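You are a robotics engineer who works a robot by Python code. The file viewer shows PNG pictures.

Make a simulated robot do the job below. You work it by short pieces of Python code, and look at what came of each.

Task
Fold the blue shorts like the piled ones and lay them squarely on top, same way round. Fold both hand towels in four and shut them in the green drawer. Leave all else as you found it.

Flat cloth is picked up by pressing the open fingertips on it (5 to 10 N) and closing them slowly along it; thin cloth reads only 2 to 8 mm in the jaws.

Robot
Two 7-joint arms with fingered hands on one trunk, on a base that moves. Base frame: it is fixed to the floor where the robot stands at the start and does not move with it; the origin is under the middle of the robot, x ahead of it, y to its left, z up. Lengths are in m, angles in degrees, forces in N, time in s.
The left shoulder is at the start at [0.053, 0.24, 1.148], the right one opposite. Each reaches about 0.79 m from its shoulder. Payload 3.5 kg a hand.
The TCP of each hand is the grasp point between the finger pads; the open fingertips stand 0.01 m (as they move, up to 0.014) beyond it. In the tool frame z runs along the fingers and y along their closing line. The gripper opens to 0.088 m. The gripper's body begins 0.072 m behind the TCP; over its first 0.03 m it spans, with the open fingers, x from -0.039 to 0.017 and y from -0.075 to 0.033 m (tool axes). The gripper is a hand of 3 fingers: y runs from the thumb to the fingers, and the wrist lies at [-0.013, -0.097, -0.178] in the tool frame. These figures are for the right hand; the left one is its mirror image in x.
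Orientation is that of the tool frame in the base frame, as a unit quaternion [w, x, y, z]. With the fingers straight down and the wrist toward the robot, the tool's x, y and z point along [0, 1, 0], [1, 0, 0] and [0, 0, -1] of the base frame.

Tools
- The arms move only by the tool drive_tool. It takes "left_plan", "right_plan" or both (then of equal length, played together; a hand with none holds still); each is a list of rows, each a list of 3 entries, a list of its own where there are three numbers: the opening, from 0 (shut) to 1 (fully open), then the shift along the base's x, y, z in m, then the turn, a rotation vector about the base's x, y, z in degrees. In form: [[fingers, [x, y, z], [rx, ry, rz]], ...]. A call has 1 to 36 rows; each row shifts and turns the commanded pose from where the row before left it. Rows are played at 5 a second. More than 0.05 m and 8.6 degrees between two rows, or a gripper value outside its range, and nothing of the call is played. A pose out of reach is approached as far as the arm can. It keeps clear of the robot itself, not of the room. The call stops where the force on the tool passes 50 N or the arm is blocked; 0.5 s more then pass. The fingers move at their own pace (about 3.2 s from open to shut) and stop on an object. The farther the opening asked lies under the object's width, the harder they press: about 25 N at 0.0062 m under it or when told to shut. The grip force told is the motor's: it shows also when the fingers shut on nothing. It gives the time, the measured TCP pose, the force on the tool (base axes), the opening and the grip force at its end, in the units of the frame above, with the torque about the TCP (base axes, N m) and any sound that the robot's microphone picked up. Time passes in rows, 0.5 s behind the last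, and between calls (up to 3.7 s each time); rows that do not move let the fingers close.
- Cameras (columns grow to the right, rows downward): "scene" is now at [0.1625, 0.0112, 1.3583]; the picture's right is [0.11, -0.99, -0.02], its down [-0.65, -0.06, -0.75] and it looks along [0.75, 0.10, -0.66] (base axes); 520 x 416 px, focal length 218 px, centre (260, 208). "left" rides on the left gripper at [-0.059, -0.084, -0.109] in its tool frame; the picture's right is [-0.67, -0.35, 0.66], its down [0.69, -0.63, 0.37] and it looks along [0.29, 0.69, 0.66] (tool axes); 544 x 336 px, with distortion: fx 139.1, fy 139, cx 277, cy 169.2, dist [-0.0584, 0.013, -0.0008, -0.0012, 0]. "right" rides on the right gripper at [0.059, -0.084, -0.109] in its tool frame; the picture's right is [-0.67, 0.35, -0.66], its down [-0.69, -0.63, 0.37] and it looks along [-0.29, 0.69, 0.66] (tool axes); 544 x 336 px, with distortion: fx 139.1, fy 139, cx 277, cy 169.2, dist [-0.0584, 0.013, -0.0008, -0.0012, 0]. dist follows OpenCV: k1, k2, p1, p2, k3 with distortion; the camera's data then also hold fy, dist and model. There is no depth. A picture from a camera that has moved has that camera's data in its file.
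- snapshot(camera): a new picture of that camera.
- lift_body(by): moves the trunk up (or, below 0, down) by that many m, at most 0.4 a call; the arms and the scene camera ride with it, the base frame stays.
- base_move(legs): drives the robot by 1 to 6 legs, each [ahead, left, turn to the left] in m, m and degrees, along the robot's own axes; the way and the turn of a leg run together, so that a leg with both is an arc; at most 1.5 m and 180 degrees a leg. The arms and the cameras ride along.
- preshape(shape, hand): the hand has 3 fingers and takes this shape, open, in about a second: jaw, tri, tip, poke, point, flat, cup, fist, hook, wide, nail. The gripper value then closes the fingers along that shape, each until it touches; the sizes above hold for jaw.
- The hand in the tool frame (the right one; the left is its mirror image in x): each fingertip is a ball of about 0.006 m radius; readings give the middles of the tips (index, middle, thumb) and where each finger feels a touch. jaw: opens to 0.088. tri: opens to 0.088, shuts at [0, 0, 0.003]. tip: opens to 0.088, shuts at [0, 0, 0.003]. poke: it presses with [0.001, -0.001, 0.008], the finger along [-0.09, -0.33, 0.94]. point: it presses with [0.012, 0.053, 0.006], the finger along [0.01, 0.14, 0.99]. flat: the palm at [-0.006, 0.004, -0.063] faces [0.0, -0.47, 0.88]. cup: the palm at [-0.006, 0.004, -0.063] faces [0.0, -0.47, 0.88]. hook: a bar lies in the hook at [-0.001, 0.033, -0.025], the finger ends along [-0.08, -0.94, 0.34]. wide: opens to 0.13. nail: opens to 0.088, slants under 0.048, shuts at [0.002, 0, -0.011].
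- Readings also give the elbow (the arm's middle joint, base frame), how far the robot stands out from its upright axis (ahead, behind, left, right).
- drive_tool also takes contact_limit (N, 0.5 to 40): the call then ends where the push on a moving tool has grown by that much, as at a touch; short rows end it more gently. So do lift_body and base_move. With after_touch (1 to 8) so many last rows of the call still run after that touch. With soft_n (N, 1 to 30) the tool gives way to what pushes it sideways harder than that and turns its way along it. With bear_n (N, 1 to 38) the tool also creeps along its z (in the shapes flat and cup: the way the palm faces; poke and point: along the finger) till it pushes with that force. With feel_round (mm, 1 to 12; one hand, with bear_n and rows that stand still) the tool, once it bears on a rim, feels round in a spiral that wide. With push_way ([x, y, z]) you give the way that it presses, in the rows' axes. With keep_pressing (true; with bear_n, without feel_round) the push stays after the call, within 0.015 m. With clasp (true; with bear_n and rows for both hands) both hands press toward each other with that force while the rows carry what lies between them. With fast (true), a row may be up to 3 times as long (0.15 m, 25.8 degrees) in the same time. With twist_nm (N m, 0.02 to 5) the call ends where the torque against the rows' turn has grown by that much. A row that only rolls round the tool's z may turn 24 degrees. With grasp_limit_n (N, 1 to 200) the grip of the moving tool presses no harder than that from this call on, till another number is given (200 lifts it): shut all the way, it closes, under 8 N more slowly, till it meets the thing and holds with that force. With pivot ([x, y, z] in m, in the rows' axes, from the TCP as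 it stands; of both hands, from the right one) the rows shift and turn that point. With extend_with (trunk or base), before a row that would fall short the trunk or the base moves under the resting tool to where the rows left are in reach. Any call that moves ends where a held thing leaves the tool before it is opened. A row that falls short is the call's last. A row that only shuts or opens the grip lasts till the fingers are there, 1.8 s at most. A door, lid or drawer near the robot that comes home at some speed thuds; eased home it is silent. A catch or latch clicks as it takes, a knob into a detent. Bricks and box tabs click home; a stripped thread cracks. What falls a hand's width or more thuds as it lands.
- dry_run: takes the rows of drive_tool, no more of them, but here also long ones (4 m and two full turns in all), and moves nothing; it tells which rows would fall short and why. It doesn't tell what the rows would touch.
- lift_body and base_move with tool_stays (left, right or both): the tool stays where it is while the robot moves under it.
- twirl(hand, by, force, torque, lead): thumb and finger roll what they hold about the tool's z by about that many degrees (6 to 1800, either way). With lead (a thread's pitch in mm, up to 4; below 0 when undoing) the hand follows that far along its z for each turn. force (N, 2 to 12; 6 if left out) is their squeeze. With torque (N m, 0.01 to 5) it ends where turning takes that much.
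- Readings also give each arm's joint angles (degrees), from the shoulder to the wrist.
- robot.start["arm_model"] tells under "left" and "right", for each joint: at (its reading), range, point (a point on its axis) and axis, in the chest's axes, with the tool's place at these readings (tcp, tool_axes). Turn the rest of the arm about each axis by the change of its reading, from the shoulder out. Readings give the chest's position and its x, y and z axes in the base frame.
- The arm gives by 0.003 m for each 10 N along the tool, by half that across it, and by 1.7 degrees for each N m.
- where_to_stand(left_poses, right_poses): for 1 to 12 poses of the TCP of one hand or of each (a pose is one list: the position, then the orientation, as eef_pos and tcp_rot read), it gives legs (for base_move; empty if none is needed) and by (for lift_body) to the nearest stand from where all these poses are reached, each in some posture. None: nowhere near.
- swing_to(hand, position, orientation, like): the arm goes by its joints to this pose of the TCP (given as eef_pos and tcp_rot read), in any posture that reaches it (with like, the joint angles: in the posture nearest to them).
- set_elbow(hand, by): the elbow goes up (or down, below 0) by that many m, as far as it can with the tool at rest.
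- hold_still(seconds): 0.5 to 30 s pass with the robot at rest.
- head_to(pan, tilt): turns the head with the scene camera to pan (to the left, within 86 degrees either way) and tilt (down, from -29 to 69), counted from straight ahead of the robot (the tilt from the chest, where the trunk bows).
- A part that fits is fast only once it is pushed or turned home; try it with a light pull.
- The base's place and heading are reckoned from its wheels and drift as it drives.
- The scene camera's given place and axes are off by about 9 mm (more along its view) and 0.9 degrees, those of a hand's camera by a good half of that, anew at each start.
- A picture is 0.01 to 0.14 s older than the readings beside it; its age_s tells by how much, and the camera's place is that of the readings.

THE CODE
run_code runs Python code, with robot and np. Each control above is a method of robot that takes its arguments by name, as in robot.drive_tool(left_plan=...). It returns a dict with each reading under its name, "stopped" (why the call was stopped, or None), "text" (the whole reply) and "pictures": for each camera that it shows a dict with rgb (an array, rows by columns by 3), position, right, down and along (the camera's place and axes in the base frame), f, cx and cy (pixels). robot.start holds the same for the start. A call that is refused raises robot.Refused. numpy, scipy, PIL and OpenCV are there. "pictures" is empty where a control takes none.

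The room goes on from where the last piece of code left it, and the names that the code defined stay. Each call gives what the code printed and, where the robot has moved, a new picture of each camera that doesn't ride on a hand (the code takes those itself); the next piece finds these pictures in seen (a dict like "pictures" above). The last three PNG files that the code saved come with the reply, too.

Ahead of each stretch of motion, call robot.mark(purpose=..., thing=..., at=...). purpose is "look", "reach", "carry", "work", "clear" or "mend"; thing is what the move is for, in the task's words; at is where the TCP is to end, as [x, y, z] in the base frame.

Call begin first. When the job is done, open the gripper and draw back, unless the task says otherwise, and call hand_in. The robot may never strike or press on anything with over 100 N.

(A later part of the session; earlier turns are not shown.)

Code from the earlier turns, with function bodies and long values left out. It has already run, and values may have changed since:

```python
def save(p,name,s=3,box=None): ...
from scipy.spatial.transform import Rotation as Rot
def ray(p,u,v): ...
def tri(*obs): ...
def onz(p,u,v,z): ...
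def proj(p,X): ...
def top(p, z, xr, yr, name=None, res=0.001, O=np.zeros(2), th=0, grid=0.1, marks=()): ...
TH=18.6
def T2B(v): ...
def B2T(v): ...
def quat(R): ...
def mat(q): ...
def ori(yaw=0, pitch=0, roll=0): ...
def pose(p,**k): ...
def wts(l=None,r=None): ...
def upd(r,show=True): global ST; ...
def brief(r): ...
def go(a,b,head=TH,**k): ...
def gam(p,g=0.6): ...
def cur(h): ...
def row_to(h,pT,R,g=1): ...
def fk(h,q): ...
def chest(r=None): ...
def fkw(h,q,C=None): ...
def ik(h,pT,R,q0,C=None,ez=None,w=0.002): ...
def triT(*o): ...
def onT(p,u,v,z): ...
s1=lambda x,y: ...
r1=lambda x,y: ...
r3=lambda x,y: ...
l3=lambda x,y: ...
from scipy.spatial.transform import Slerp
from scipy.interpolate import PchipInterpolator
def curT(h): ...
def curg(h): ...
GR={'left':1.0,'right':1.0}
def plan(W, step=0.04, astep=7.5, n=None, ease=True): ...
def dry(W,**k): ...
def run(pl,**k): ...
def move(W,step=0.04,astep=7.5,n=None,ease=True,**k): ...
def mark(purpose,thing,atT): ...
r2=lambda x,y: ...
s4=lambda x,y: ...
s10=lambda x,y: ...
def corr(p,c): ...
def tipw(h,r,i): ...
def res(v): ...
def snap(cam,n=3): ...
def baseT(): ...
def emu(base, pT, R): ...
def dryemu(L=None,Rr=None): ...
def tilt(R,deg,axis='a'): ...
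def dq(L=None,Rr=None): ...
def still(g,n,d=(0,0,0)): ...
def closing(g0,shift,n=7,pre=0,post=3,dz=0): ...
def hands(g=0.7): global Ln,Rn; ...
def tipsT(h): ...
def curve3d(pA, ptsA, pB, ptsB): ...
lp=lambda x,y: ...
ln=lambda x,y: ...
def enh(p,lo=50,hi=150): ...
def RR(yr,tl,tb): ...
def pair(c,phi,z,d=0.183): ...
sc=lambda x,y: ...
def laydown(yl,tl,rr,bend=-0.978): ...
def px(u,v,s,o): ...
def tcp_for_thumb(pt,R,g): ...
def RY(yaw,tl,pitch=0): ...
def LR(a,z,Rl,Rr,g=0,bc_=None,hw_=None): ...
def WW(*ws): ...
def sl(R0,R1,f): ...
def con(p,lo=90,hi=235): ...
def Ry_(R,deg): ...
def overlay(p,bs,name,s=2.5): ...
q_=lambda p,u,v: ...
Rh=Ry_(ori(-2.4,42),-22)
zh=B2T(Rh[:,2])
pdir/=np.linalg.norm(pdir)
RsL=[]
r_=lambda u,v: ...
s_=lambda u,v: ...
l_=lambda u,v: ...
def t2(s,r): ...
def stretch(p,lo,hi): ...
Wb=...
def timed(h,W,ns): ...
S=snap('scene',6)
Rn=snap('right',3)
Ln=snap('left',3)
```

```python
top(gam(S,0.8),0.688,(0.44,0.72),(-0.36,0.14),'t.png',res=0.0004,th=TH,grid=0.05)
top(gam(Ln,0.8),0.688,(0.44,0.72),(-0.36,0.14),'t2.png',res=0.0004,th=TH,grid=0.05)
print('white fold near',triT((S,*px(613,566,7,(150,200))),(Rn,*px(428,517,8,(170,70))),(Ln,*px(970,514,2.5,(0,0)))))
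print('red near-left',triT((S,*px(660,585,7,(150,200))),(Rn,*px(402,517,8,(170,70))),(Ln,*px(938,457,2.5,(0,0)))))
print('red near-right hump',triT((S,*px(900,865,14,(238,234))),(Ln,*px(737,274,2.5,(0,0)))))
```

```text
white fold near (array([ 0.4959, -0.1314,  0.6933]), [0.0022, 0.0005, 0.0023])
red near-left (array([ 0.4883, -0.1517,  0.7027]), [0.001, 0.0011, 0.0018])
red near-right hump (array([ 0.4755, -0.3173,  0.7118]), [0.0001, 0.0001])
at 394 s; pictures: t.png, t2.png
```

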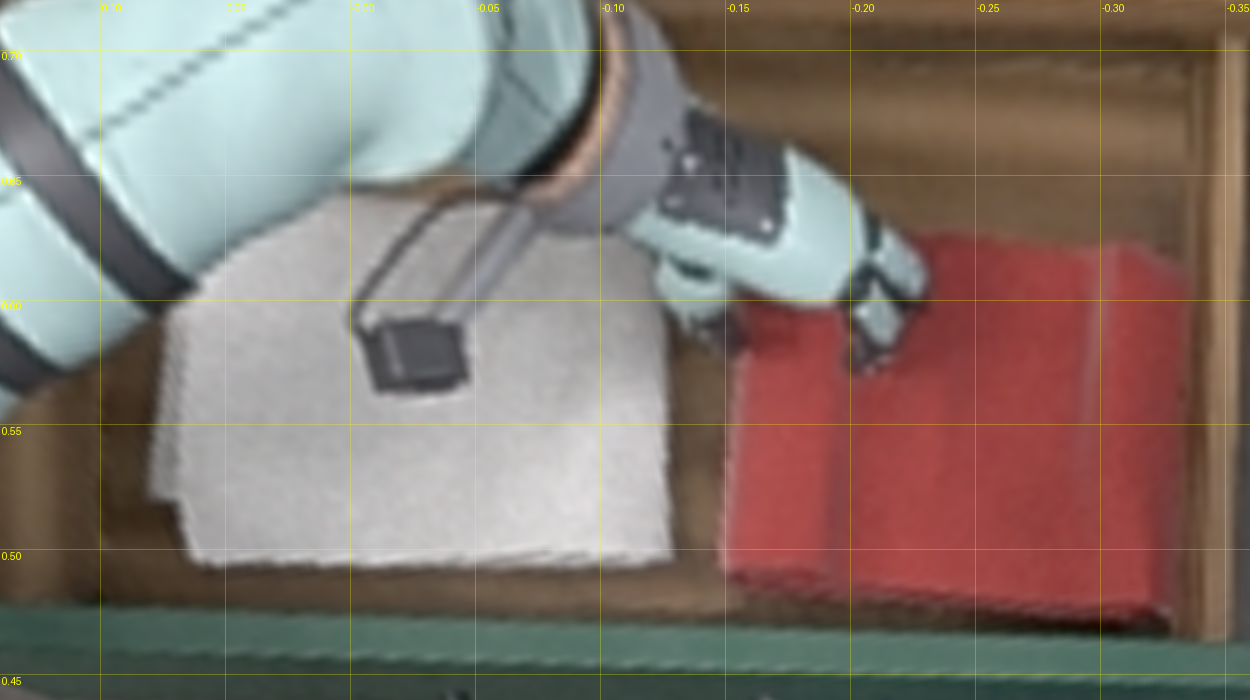

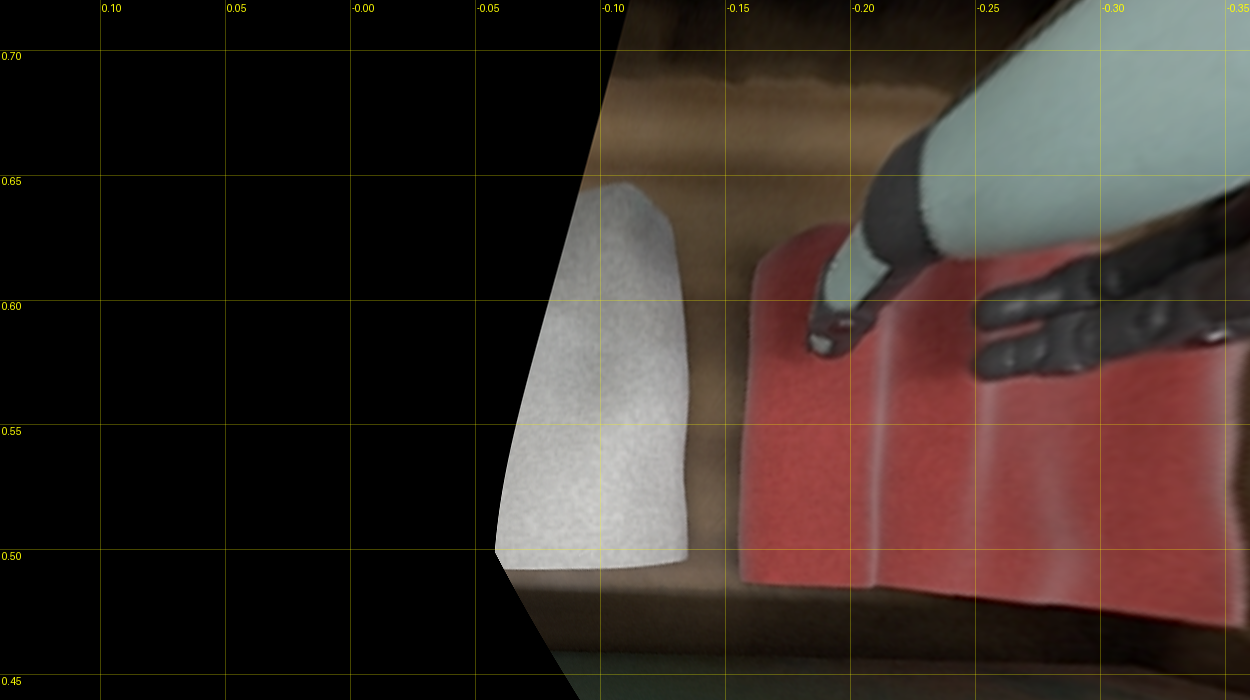

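```python
R0=ori(-92.4,0)
mark('mend','red hand towel',(0.553,-0.203,0.693))
r=move({'left':[((0.554,-0.218,0.728),R0,0.38),((0.552,-0.228,0.704),R0,0.38)]},step=0.016)
r=run({'left_plan':still(0.38,4)},bear_n=5)
print(curT('left'))
S=snap('scene',3);Ln=snap('left',3)
save(S,'s.png',7,(150,200,320,310))
save(gam(Ln,0.8),'l.png',4,(170,50,430,270))
```

```text
t 395.0 stopped None
left T [ 0.5516 -0.2283  0.7033] F [ 0.5  1.2 -0.3] open 0.0322 grip 0.0 elb [0.391 0.093 0.917] q [34.0, 30.9, -49.9, 94.6, 83.5, -69.2, -25.5]
right T [ 0.5596 -0.4311  0.9498] F [0.3 0.7 0.3] open 0.0421 grip 0.0 elb [ 0.363 -0.765  1.134] q [55.5, 77.8, -49.9, 124.3, -92.1, 57.7, 135.5]
   left joints allow a turn about the tool's z of : [220.0, -100.0]
t 396.2 stopped None
left T [ 0.5515 -0.2281  0.6982] F [-0.2  0.8  2.9] open 0.0324 grip 0.1 elb [0.39  0.092 0.916] q [33.8, 30.6, -50.0, 93.7, 83.3, -68.6, -26.4]
right T [ 0.5595 -0.4311  0.9497] F [0.3 0.7 0.4] open 0.0421 grip 0.1 elb [ 0.363 -0.765  1.134] q [55.5, 77.8, -49.9, 124.2, -92.1, 57.7, 135.4]
   left_mean force : [-0.01, 1.03, 1.03]
   right_mean force : [0.11, 0.77, 0.35]
   left joints allow a turn about the tool's z of : [220.0, -100.0]
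[ 0.55154203 -0.22813534  0.6982    ]
at 396 s; pictures: scene, s.png, l.png
```

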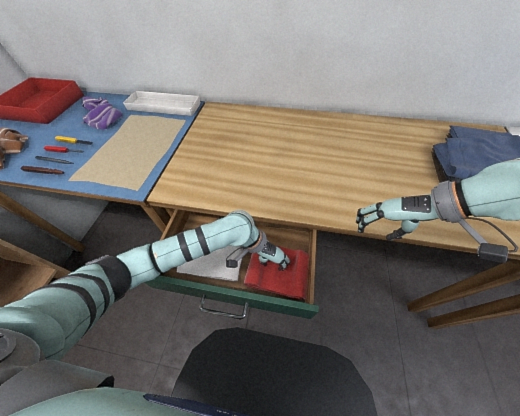

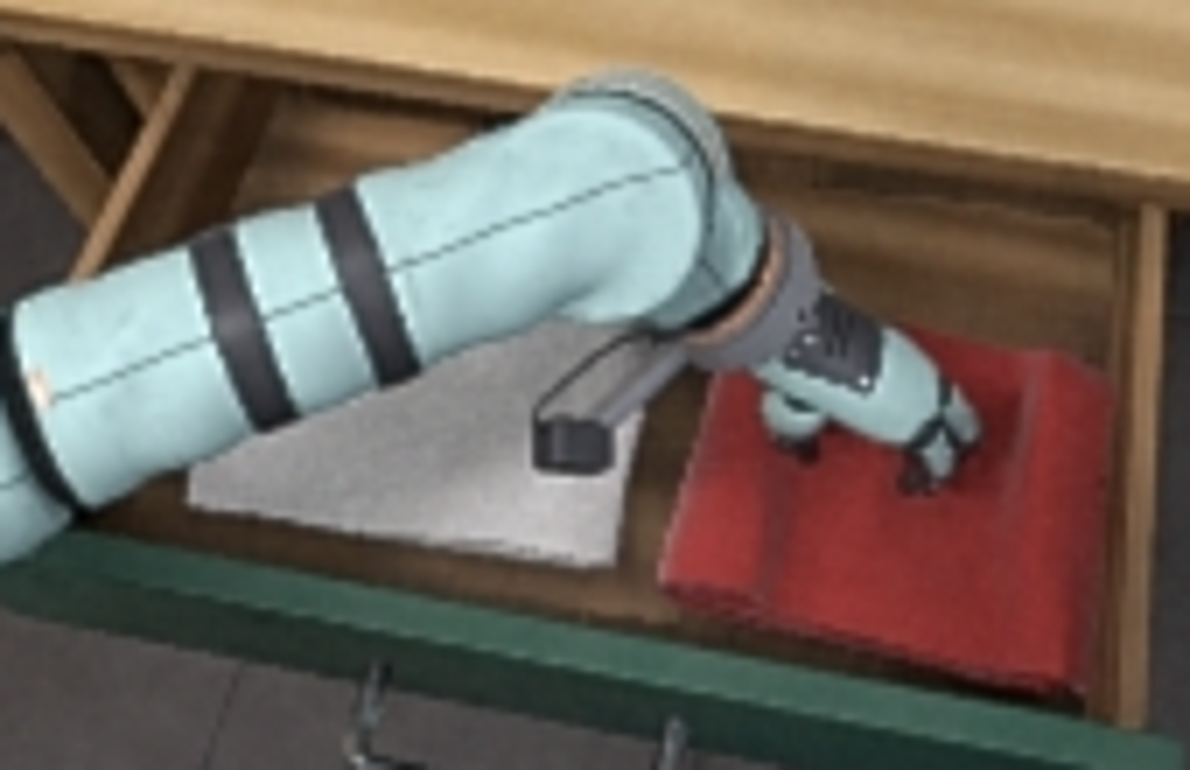

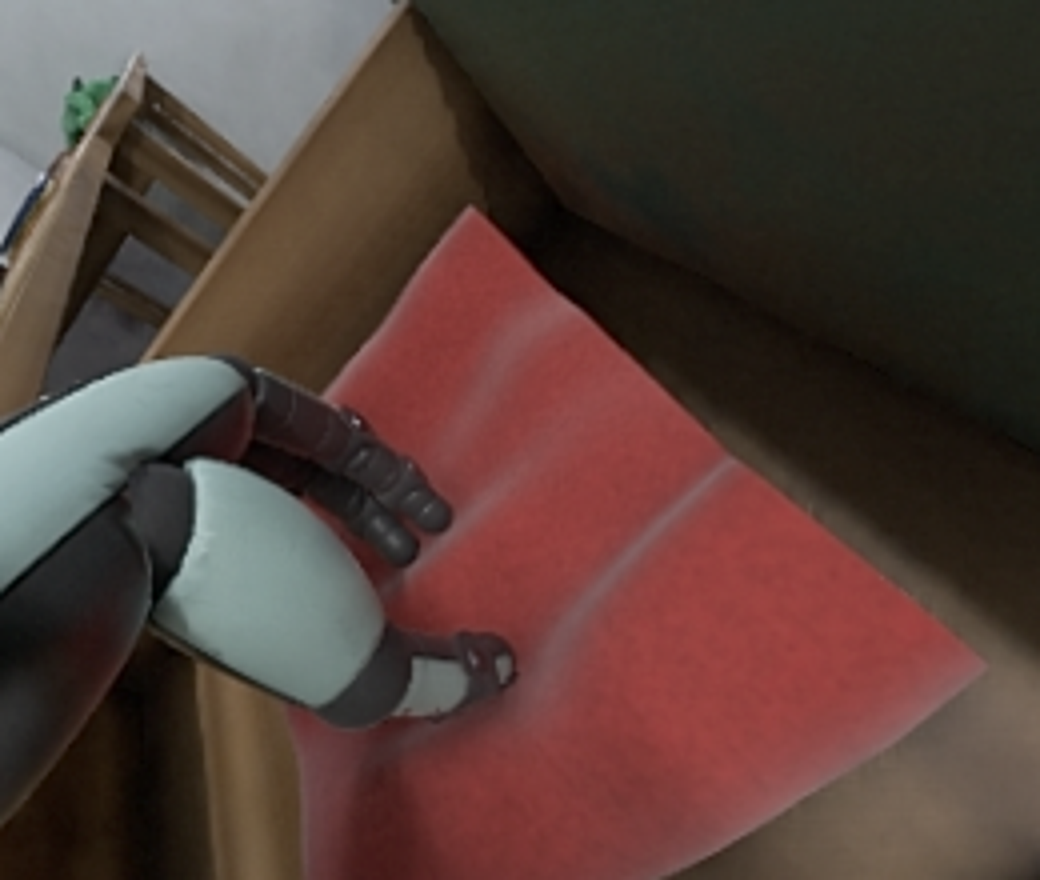

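```python
r=run({'left_plan':still(0.38,1)+still(0.38,8,(0.0003,0.003,0))+still(0.38,1)},bear_n=5)
S=snap('scene',4);Ln=snap('left',3)
save(S,'s.png',7,(150,200,320,310))
save(gam(Ln,0.8),'l.png',4,(170,50,450,290))
```

```text
t 398.4 stopped None
left T [ 0.5536 -0.2061  0.696 ] F [-0.1 -2.7  3.5] open 0.0317 grip 0.0 elb [0.384 0.107 0.92 ] q [32.5, 33.4, -48.8, 94.2, 85.8, -68.0, -29.7]
right T [ 0.5593 -0.4313  0.9498] F [0.3 0.7 0.4] open 0.0421 grip 0.1 elb [ 0.363 -0.765  1.134] q [55.5, 77.8, -49.9, 124.2, -92.1, 57.7, 135.4]
   left joints allow a turn about the tool's z of : [220.0, -110.0]
at 398 s; pictures: scene, s.png, l.png
```

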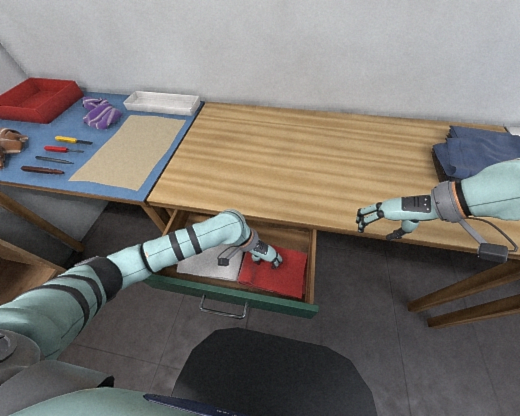

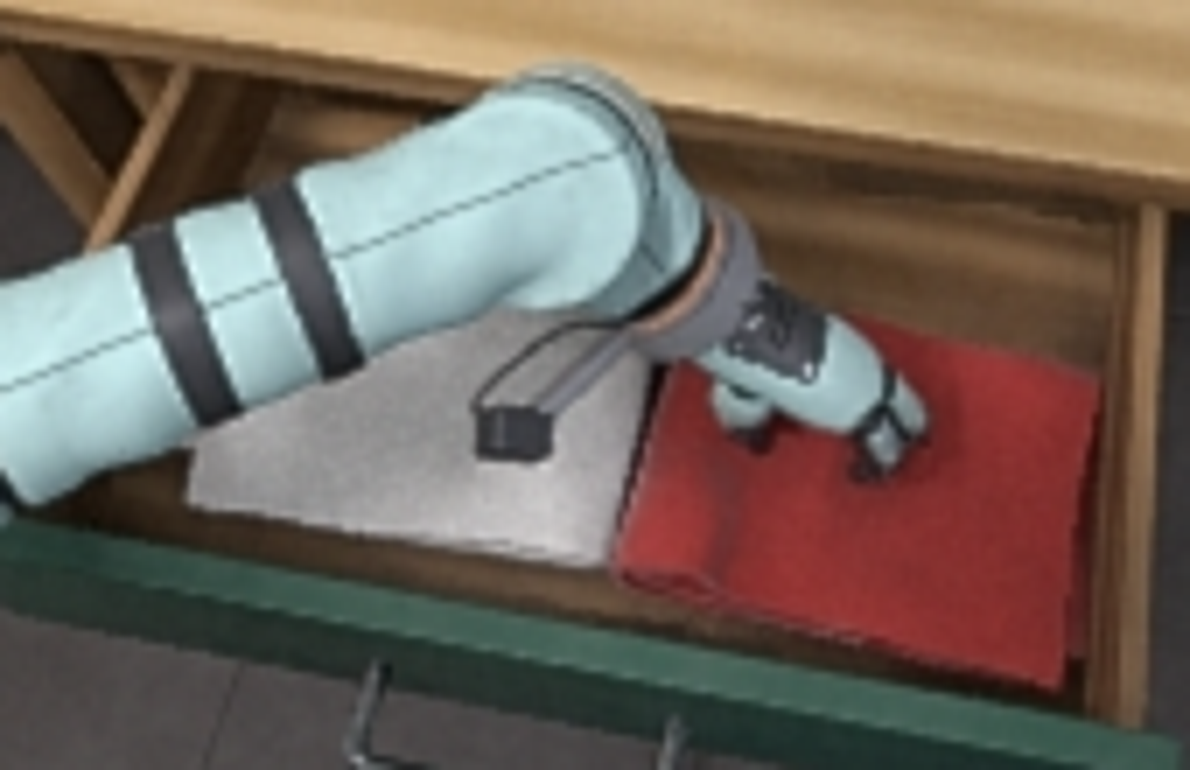

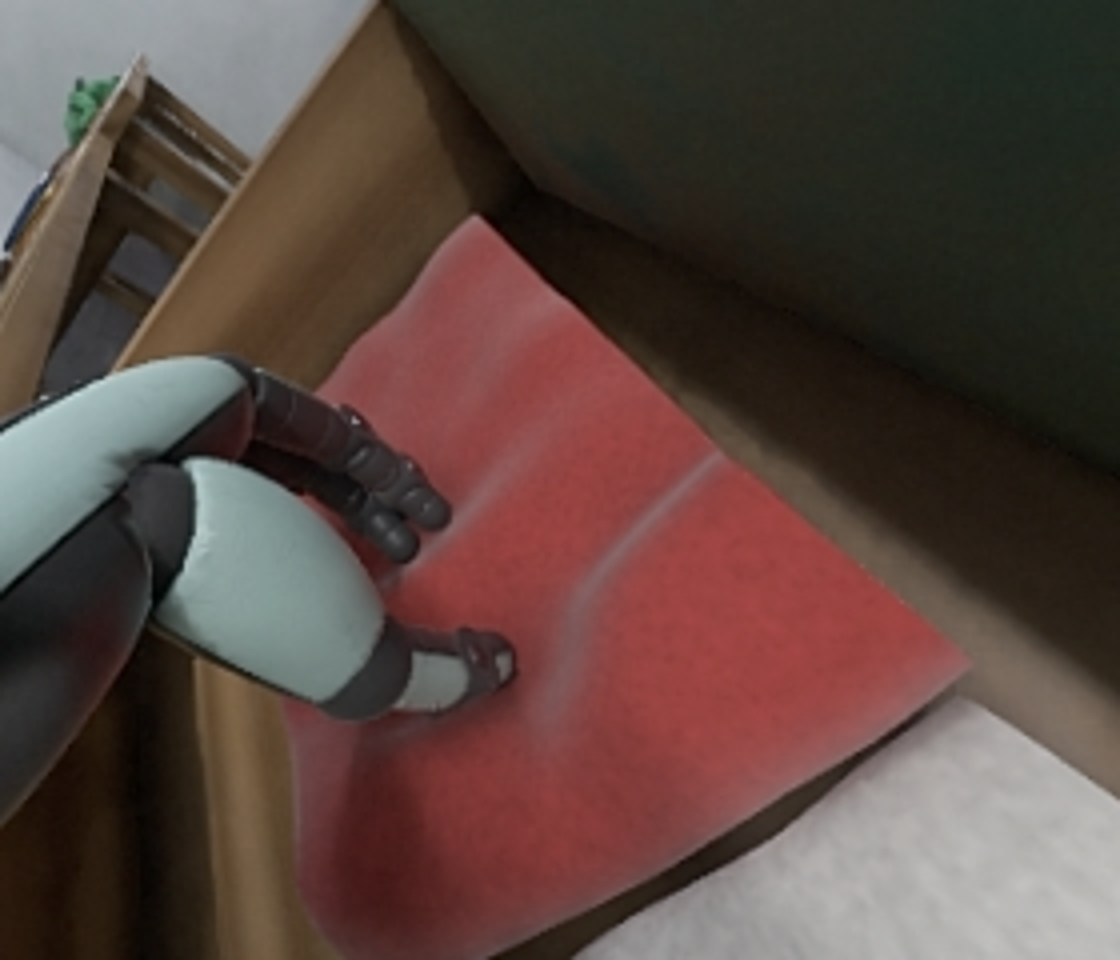

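```python
print(zh,pdir,Rh.round(3))
def axT(R): return np.array([B2T(R[:,i]) for i in range(3)]).round(2)
print(axT(Rh)); print([axT(R).tolist() for R in RsL])
R0=ori(-92.4,0)
print(np.degrees(Rot.from_matrix(Rh@R0.T).magnitude()))
bar=np.array([0.40,-0.09,0.716])
Wg={'left':[((0.553,-0.204,0.73),R0,0.38),((0.53,-0.17,0.81),sl(R0,Rh,0.15),0.4),((0.45,-0.11,0.83),sl(R0,Rh,0.6),0.4),((0.375,-0.08,0.78),Rh,0.35),((0.375,-0.085,0.742),Rh,0.3),((0.40,-0.09,zh),Rh,0.3)]}
t=dry(Wg)
t=dry({'left':Wg['left']+[((0.635,-0.10,zh),Rh,0.3)]},step=0.045)
```

```text
[ 0.604176   -0.40025795 -0.68903188] [-0.99911917  0.041963    0.        ] [[-0.018  0.714  0.7  ]
 [ 0.96   0.207 -0.187]
 [-0.278  0.669 -0.689]]
[[ 0.29  0.92 -0.28]
 [ 0.74 -0.03  0.67]
 [ 0.6  -0.4  -0.69]]
[[[0.5, 0.85, -0.15], [0.71, -0.3, 0.64], [0.5, -0.43, -0.76]], [[0.54, 0.84, -0.07], [0.76, -0.46, 0.45], [0.35, -0.3, -0.89]], [[0.63, 0.77, -0.02], [0.75, -0.61, 0.27], [0.19, -0.19, -0.96]], [[0.75, 0.67, -0.02], [0.66, -0.74, 0.11], [0.06, -0.1, -0.99]], [[0.86, 0.51, -0.05], [0.51, -0.86, 0.03], [-0.03, -0.05, -1.0]], [[0.95, 0.3, -0.06], [0.3, -0.95, 0.01], [-0.05, -0.03, -1.0]], [[1.0, 0.03, 0.0], [0.03, -1.0, 0.05], [0.0, -0.05, -1.0]]]
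91.72794107235053
Traceback (most recent call last):
  File "code163", line 8, in <module>
    t=dry(Wg)
  File "code13", line 31, in dry
    pl=plan(W,**k);t=robot.dry_run(**pl)['text'];print(len(list(pl.values())[0]),'rows:',' | '.join(x for x in t.split('\n') if 'fingertips' not in x));return t
  File "code13", line 13, in plan
    P.append(np.array(w[0],float) if w[0] is not None else P[-1]);Rs.append(w[1] if len(w)>1 and w[1] is not None else Rs[-1]);G.append(w[2] if len(w)>2 and w[2] is not None else G[-1])
             ~~~~~~~~^^^^^^^^^^^^
ValueError: setting an array element with a sequence. The requested array has an inhomogeneous shape after 1 dimensions. The detected shape was (3,) + inhomogeneous part.
at 398 s; pictures: none, as the robot has not moved
```

```python
S=snap('scene',6);Rn=snap('right',4)
save(S,'s.png',14,(190,280,265,330))
save(gam(Rn,0.8),'r.png',16,(180,85,230,135))
bar=np.array([0.40,-0.09,0.716])
Wg={'left':[((0.553,-0.204,0.73),R0,0.38),((0.535,-0.175,0.81),sl(R0,Rh,0.15),0.38),((0.45,-0.105,0.83),sl(R0,Rh,0.6),0.35),((0.375,-0.065,0.785),Rh,0.32),(bar-0.04*zh,Rh,0.3),(bar,Rh,0.3)]}
t=dry(Wg)
t=dry({'left':Wg['left']+[((0.635,-0.10,0.716),Rh,0.3)]},step=0.045)
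```

```text
18 rows: every row is in reach
24 rows: every row is in reach
at 398 s; pictures: scene, s.png, r.png
```

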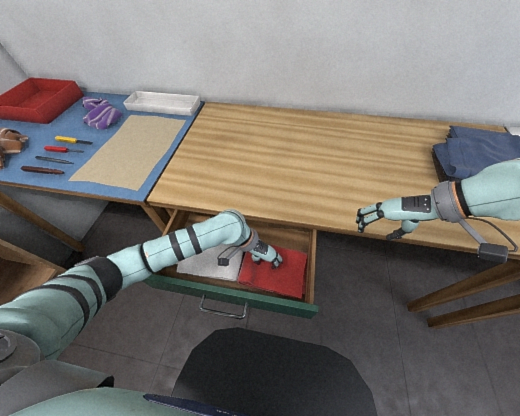

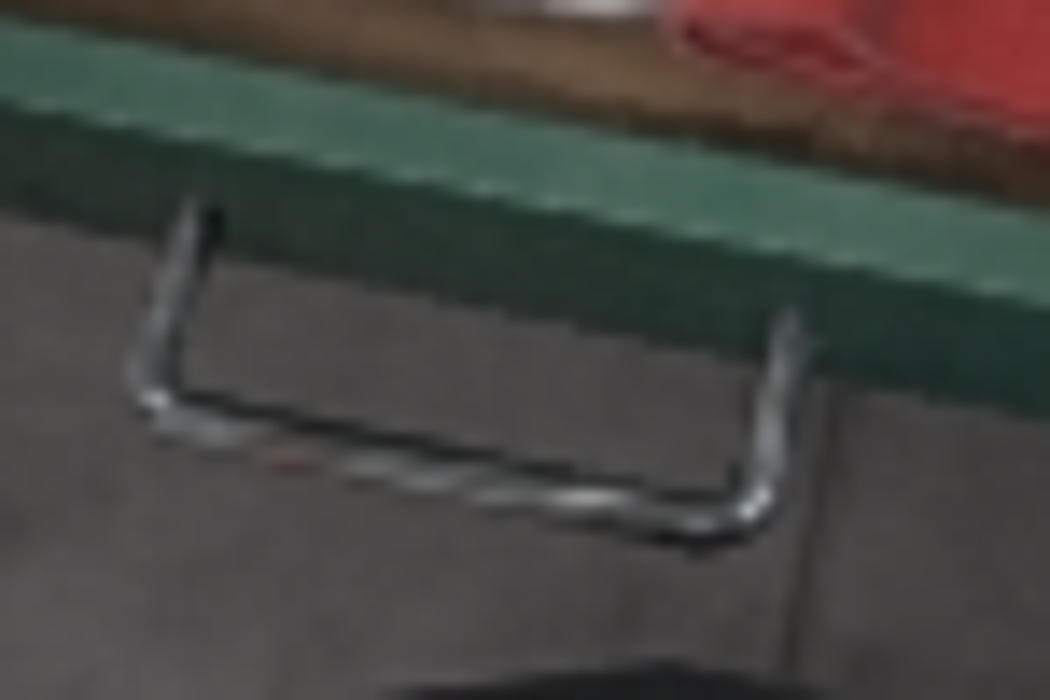

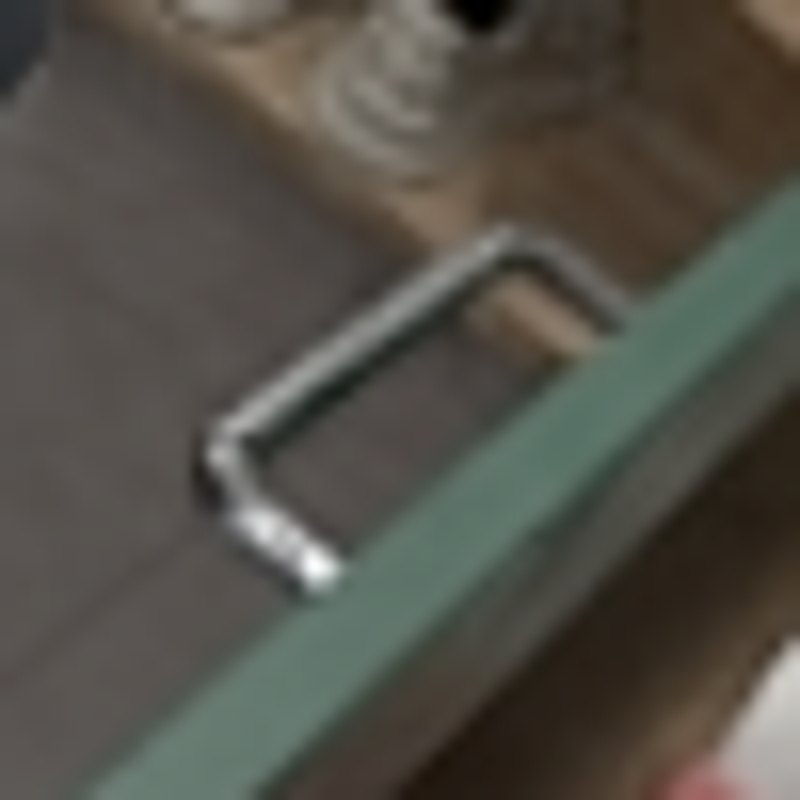

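```python
print(triT((S,*px(145,408,14,(190,280))),(Rn,*px(518,242,16,(180,85)))),triT((S,*px(755,530,14,(190,280))),(Rn,*px(205,470,16,(180,85)))))
mark('reach','green drawer',(0.375,-0.065,0.785))
r=move({'left':Wg['left'][:4]},step=0.03)
S=snap('scene',6);Rn=snap('right',4);Ln=snap('left',3)
save(S,'s.png',7,(140,200,330,330))
save(gam(Ln,0.8),'l.png',2.5)
top(gam(S,0.8),0.688,(0.44,0.72),(-0.36,0.14),'t.png',res=0.0004,th=TH,grid=0.05)
```

```text
(array([ 0.4009, -0.0512,  0.7167]), [0.0008, 0.0008]) (array([ 0.3974, -0.1704,  0.722 ]), [0.0013, 0.0013])
t 402.3 stopped None
left T [ 0.3748 -0.0626  0.7827] F [ 0.7  0.2 -0.7] open 0.0265 grip 0.1 elb [0.021 0.168 1.013] q [-44.4, 44.0, -30.0, 125.6, 39.3, 33.5, -28.0]
right T [ 0.5596 -0.4306  0.9496] F [1.1 0.6 0.2] open 0.0423 grip 0.0 elb [ 0.364 -0.764  1.133] q [55.6, 77.6, -50.0, 123.9, -92.1, 57.9, 135.2]
   left joints allow a turn about the tool's z of : [120.0, -40.0]
at 402 s; pictures: scene, s.png, l.png, t.png
```

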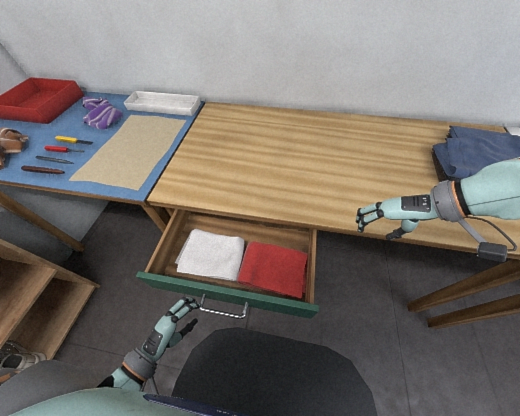

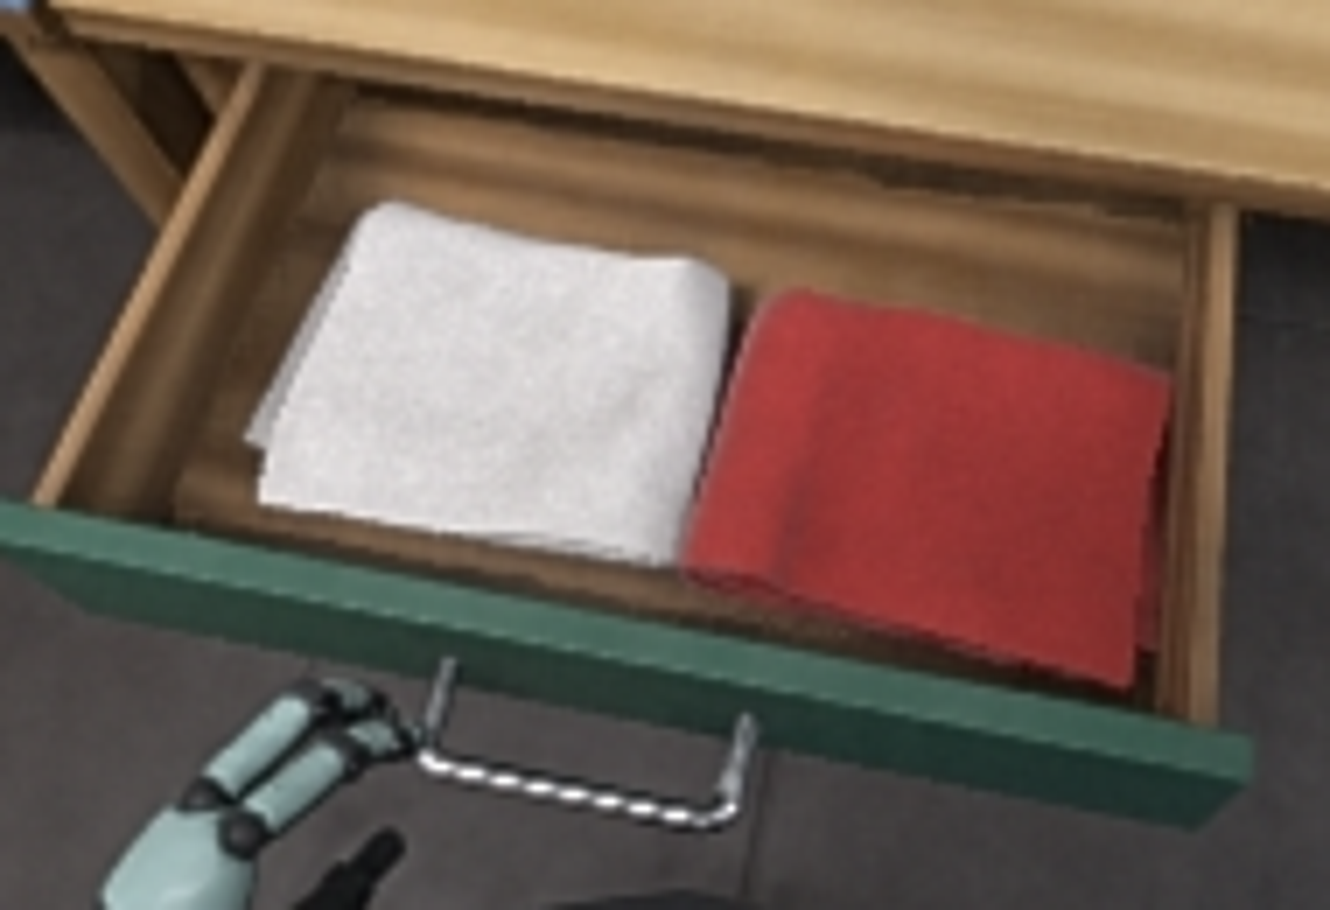

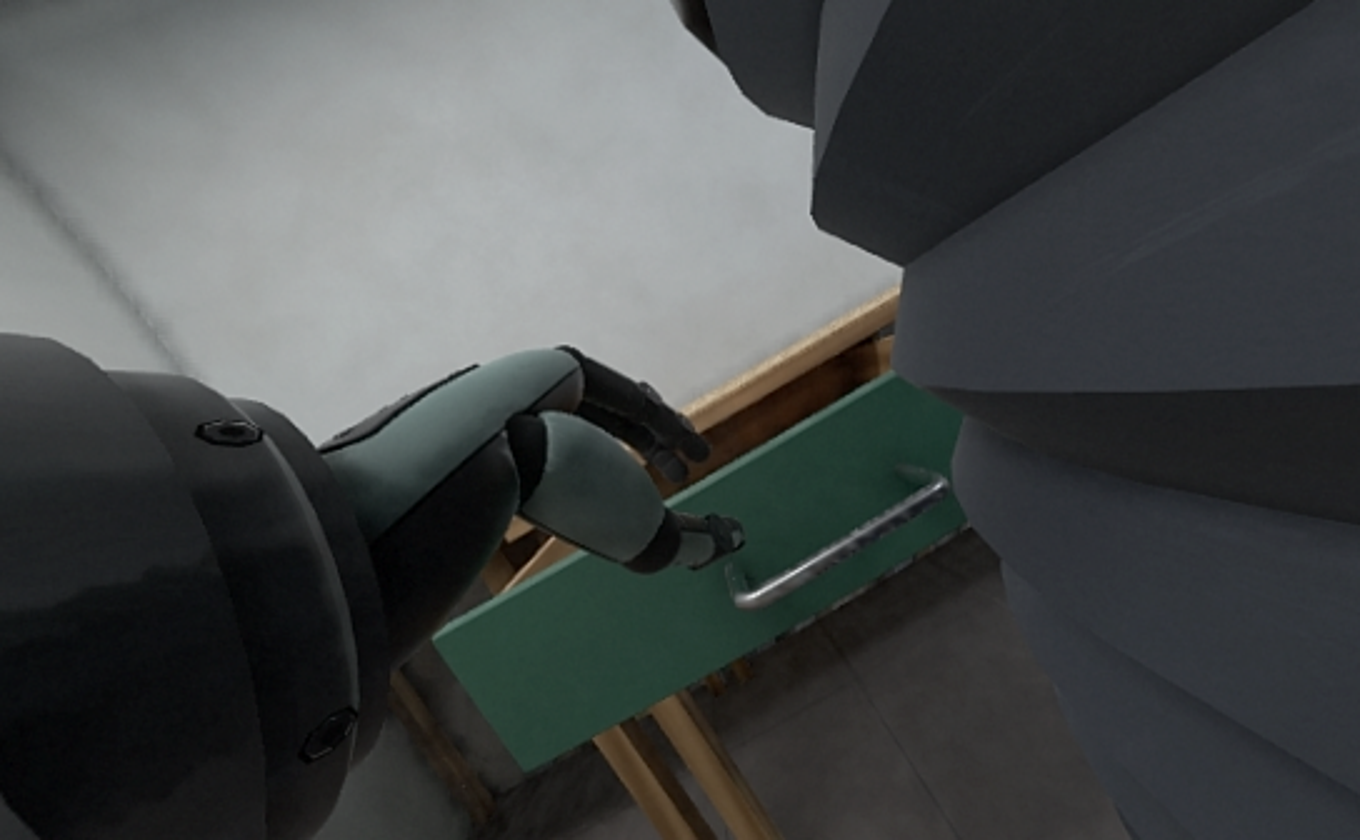

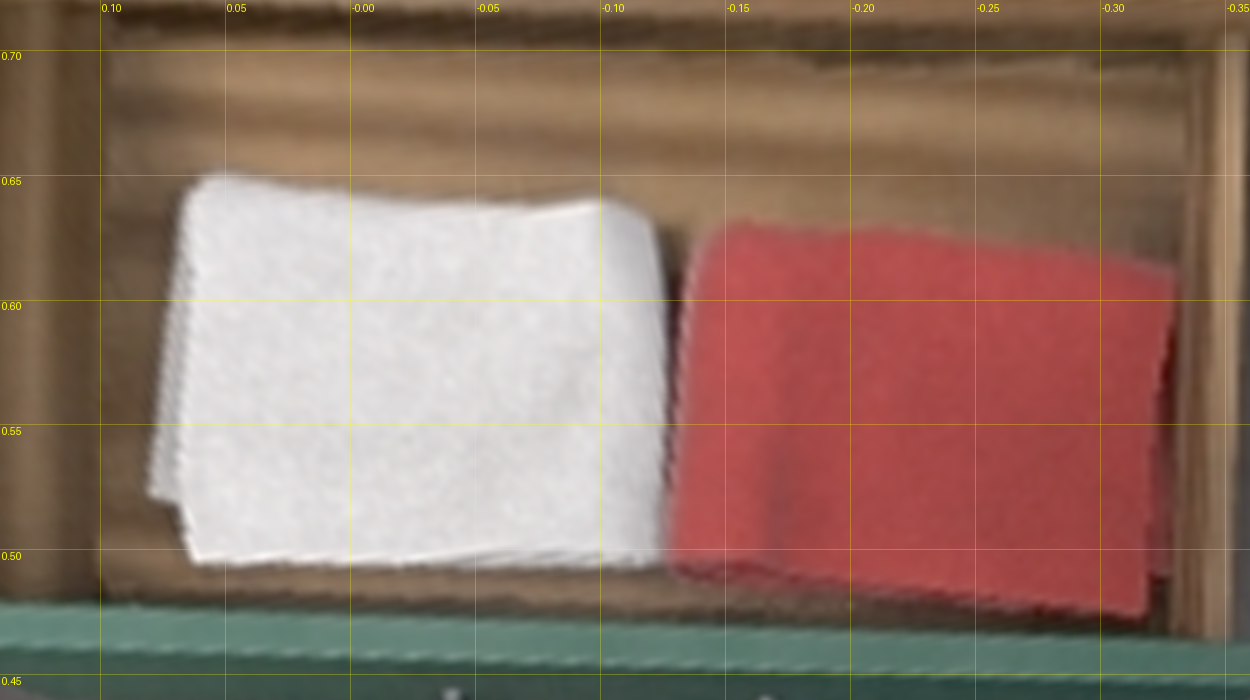

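```python
bar=np.array([0.40,-0.09,0.717])
mark('reach','green drawer',bar)
r=move({'left':[(bar-0.035*zh,Rh,0.3),(bar+0.002*zh,Rh,0.3)]},step=0.016)
Ln=snap('left',2);save(gam(Ln,0.7),'l.png',4,(190,110,420,290))
print(tipsT('left'))
```

```text
t 403.9 stopped None
left T [ 0.4016 -0.0912  0.7158] F [ 0.7  0.6 -1. ] open 0.0246 grip 0.0 elb [0.051 0.136 0.95 ] q [-32.9, 35.0, -35.5, 110.4, 35.5, 35.6, -27.3]
right T [ 0.5597 -0.4307  0.9495] F [1.2 0.7 0.2] open 0.0423 grip 0.1 elb [ 0.364 -0.764  1.133] q [55.6, 77.6, -50.0, 123.9, -92.1, 57.9, 135.2]
   left joints allow a turn about the tool's z of : [280.0, -50.0]
[array([ 0.41678528, -0.0973012 ,  0.72694675]), array([ 0.42038377, -0.08454282,  0.72454583]), array([ 0.38913338, -0.09082104,  0.70007427])]
at 404 s; pictures: scene, l.png
```

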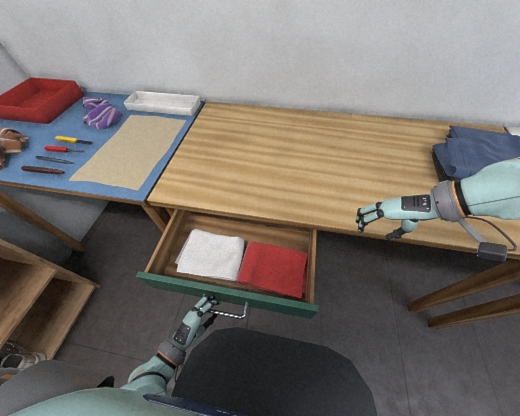

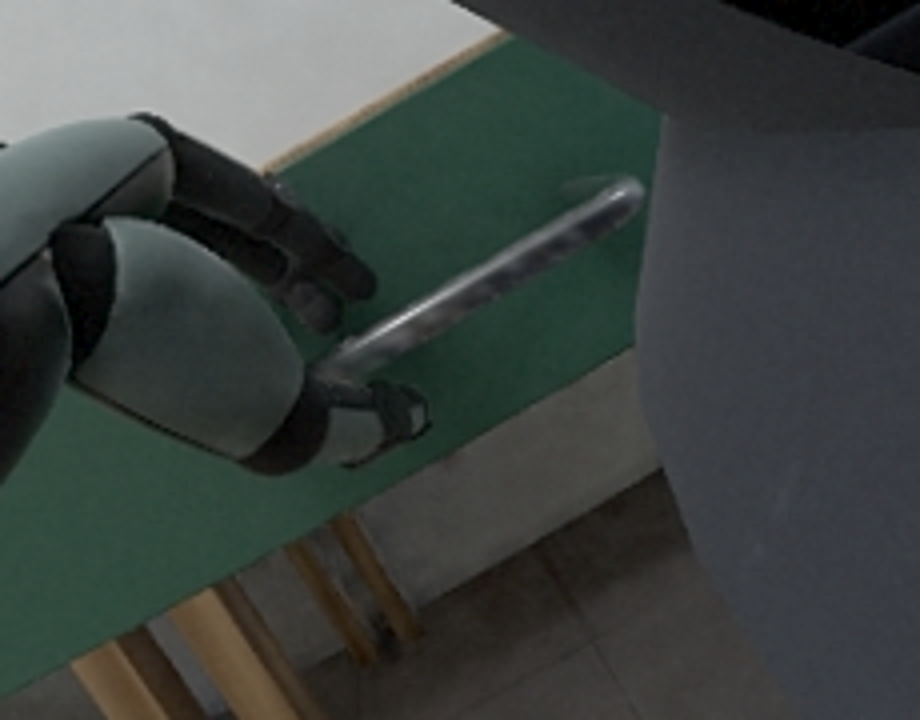

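```python
mark('work','green drawer',(0.631,-0.10,0.716))
r=run({'left_plan':still(0,1)})
st=[0.004,0.008,0.012]+[0.016]*10+[0.012,0.008,0.005]
print(sum(st))
rows=[]
for s in st: rows+=still(0,1,-pdir*s)
r=run({'left_plan':rows},soft_n=8)
print(r['text'][:900])
```

```text
t 405.6 stopped None
left T [ 0.4018 -0.0913  0.7145] F [ 0.6  0.5 -0.8] open 0.0028 grip 14.5 elb [0.051 0.136 0.95 ] q [-32.8, 34.9, -35.6, 110.1, 35.4, 35.7, -27.3]
right T [ 0.5597 -0.4305  0.9499] F [1.1 0.8 0.1] open 0.0423 grip 0.2 elb [ 0.364 -0.764  1.133] q [55.6, 77.7, -49.9, 124.0, -92.1, 57.9, 135.3]
   left_mean force : [0.48, 0.79, -1.09]
   left_touch : [[-0.0028, 0.0003, -0.0009], [0.0059, -0.0016, -0.0018], [0.0002, -0.0087, -0.0023]]
   right_mean force : [0.89, 0.97, 0.18]
   left joints allow a turn about the tool's z of : [280.0, -50.0]
0.209
t 409.3 stopped None
left T [ 0.607  -0.099   0.7085] F [-11.    4.7  -2. ] open 0.0018 grip 25.4 elb [0.182 0.087 0.868] q [-5.9, 22.2, -22.6, 96.1, 51.4, 8.2, -22.4]
right T [ 0.5591 -0.4301  0.9501] F [1.6 0.6 0.4] open 0.0423 grip 0.0 elb [ 0.364 -0.764  1.133] q [55.6, 77.6, -49.9, 124.0, -92.1, 57.9, 135.2]
   left_touch : [[-0.0061, -0.0028, -0.0133], None, [0.0016, -0.0133, -0.016]]
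   left joints allow a turn about the tool's z of : [180.0, -20.0]
t: 409.3
left_eef_pos: [0.6069, 0.0998, 0.7085]
left_tcp_rot: [0.349, 0.602, 0.698, 0.168]
left_force: [-11.9, 1.0, -2.0]
left_wrist_torque: [0.11, -0.33, -0.03]
left_opening: 0.0018
left_grip_force: 25.4
left_shape: jaw
left_fingertips: [[-0.0036, -0.0067, -0.0001], [0.0079, -0.0034, -0.0013], [0.0012, -0.01, 0.0013]]
left_touch: [[-0.0061, -0.0028, -0.0133], -, [0.0016, -0.0133, -0.016]]
left_joint angles: [-5.9, 22.2, -22.6, 96.1, 51.4, 8.2, -22.4]
left_elbow: [0.145, 0.141, 0.868]
right_eef_pos: [0.6671, -0.2293, 0.9501]
right_tcp_rot: [-0.003, -0.058, 0.997, 0.044]
right_force: [1.3, 1.1, 0.4]
right_wrist_torque: [-0.11, 0.06, 0.11]
right_opening: 0.0423
right_grip_force: 0.0
right_shape: jaw
right_fingertips: [[0.006, 0.0274, 0.0035], [-0.0099, 0.0277, 0.0032], [0.0002, -0.0284, 0.0029]]
right_joint angles: [55.6, 77.6, -49.9, 124.0, -92.1, 57.9, 135.2]
right_elbow: [0.589, -0.608,
at 409 s; pictures: scene
```

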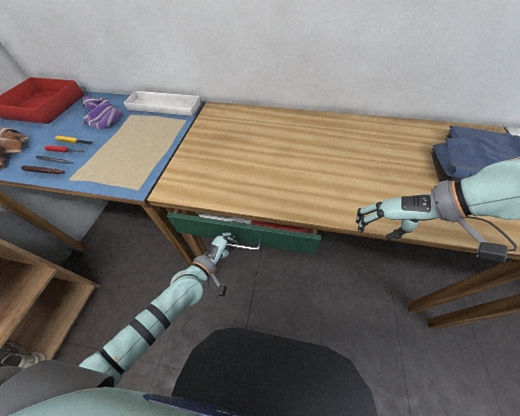

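```python
rows=still(0,14,-pdir*0.004)
r=run({'left_plan':rows},contact_limit=11)
print(r['stopped']); print([l for l in r['text'].split('\n') if 'sound' in l.lower() or 'heard' in l.lower()])
S=snap('scene',6);Ln=snap('left',3);Rn=snap('right',3)
save(S,'s.png',6,(140,180,340,290))
save(gam(Ln,0.7),'l.png',2.5)
save(gam(Rn,0.8),'r.png',2.5)
```

```text
t 412.3 stopped stopped in row 13 (left hand): the force on the tool changed by as much as was asked; the commanded pose now lies on the row's line, as far along as the tool got
left T [ 0.6479 -0.1025  0.7027] F [-4.   0.8 -4. ] open 0.0 grip 24.5 elb [0.223 0.085 0.864] q [1.4, 22.1, -23.7, 88.8, 51.4, 9.7, -20.5]
right T [ 0.5598 -0.4304  0.9497] F [0.6 1.4 0.9] open 0.0423 grip 0.0 elb [ 0.364 -0.764  1.134] q [55.5, 77.8, -49.9, 124.2, -92.1, 57.8, 135.4]
   left_touch : [[-0.0062, -0.0033, -0.0208], None, [0.0009, -0.0129, -0.0232]]
   left joints allow a turn about the tool's z of : [180.0, -20.0]
   heard : thud
   stopped in row 13 (left hand) : the force on the tool changed by as much as was asked; the commanded pose now lies on the row's line, as far along as the tool got
stopped in row 13 (left hand): the force on the tool changed by as much as was asked; the commanded pose now lies on the row's line, as far along as the tool got
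['heard: thud']
at 412 s; pictures: scene, s.png, l.png, r.png
```

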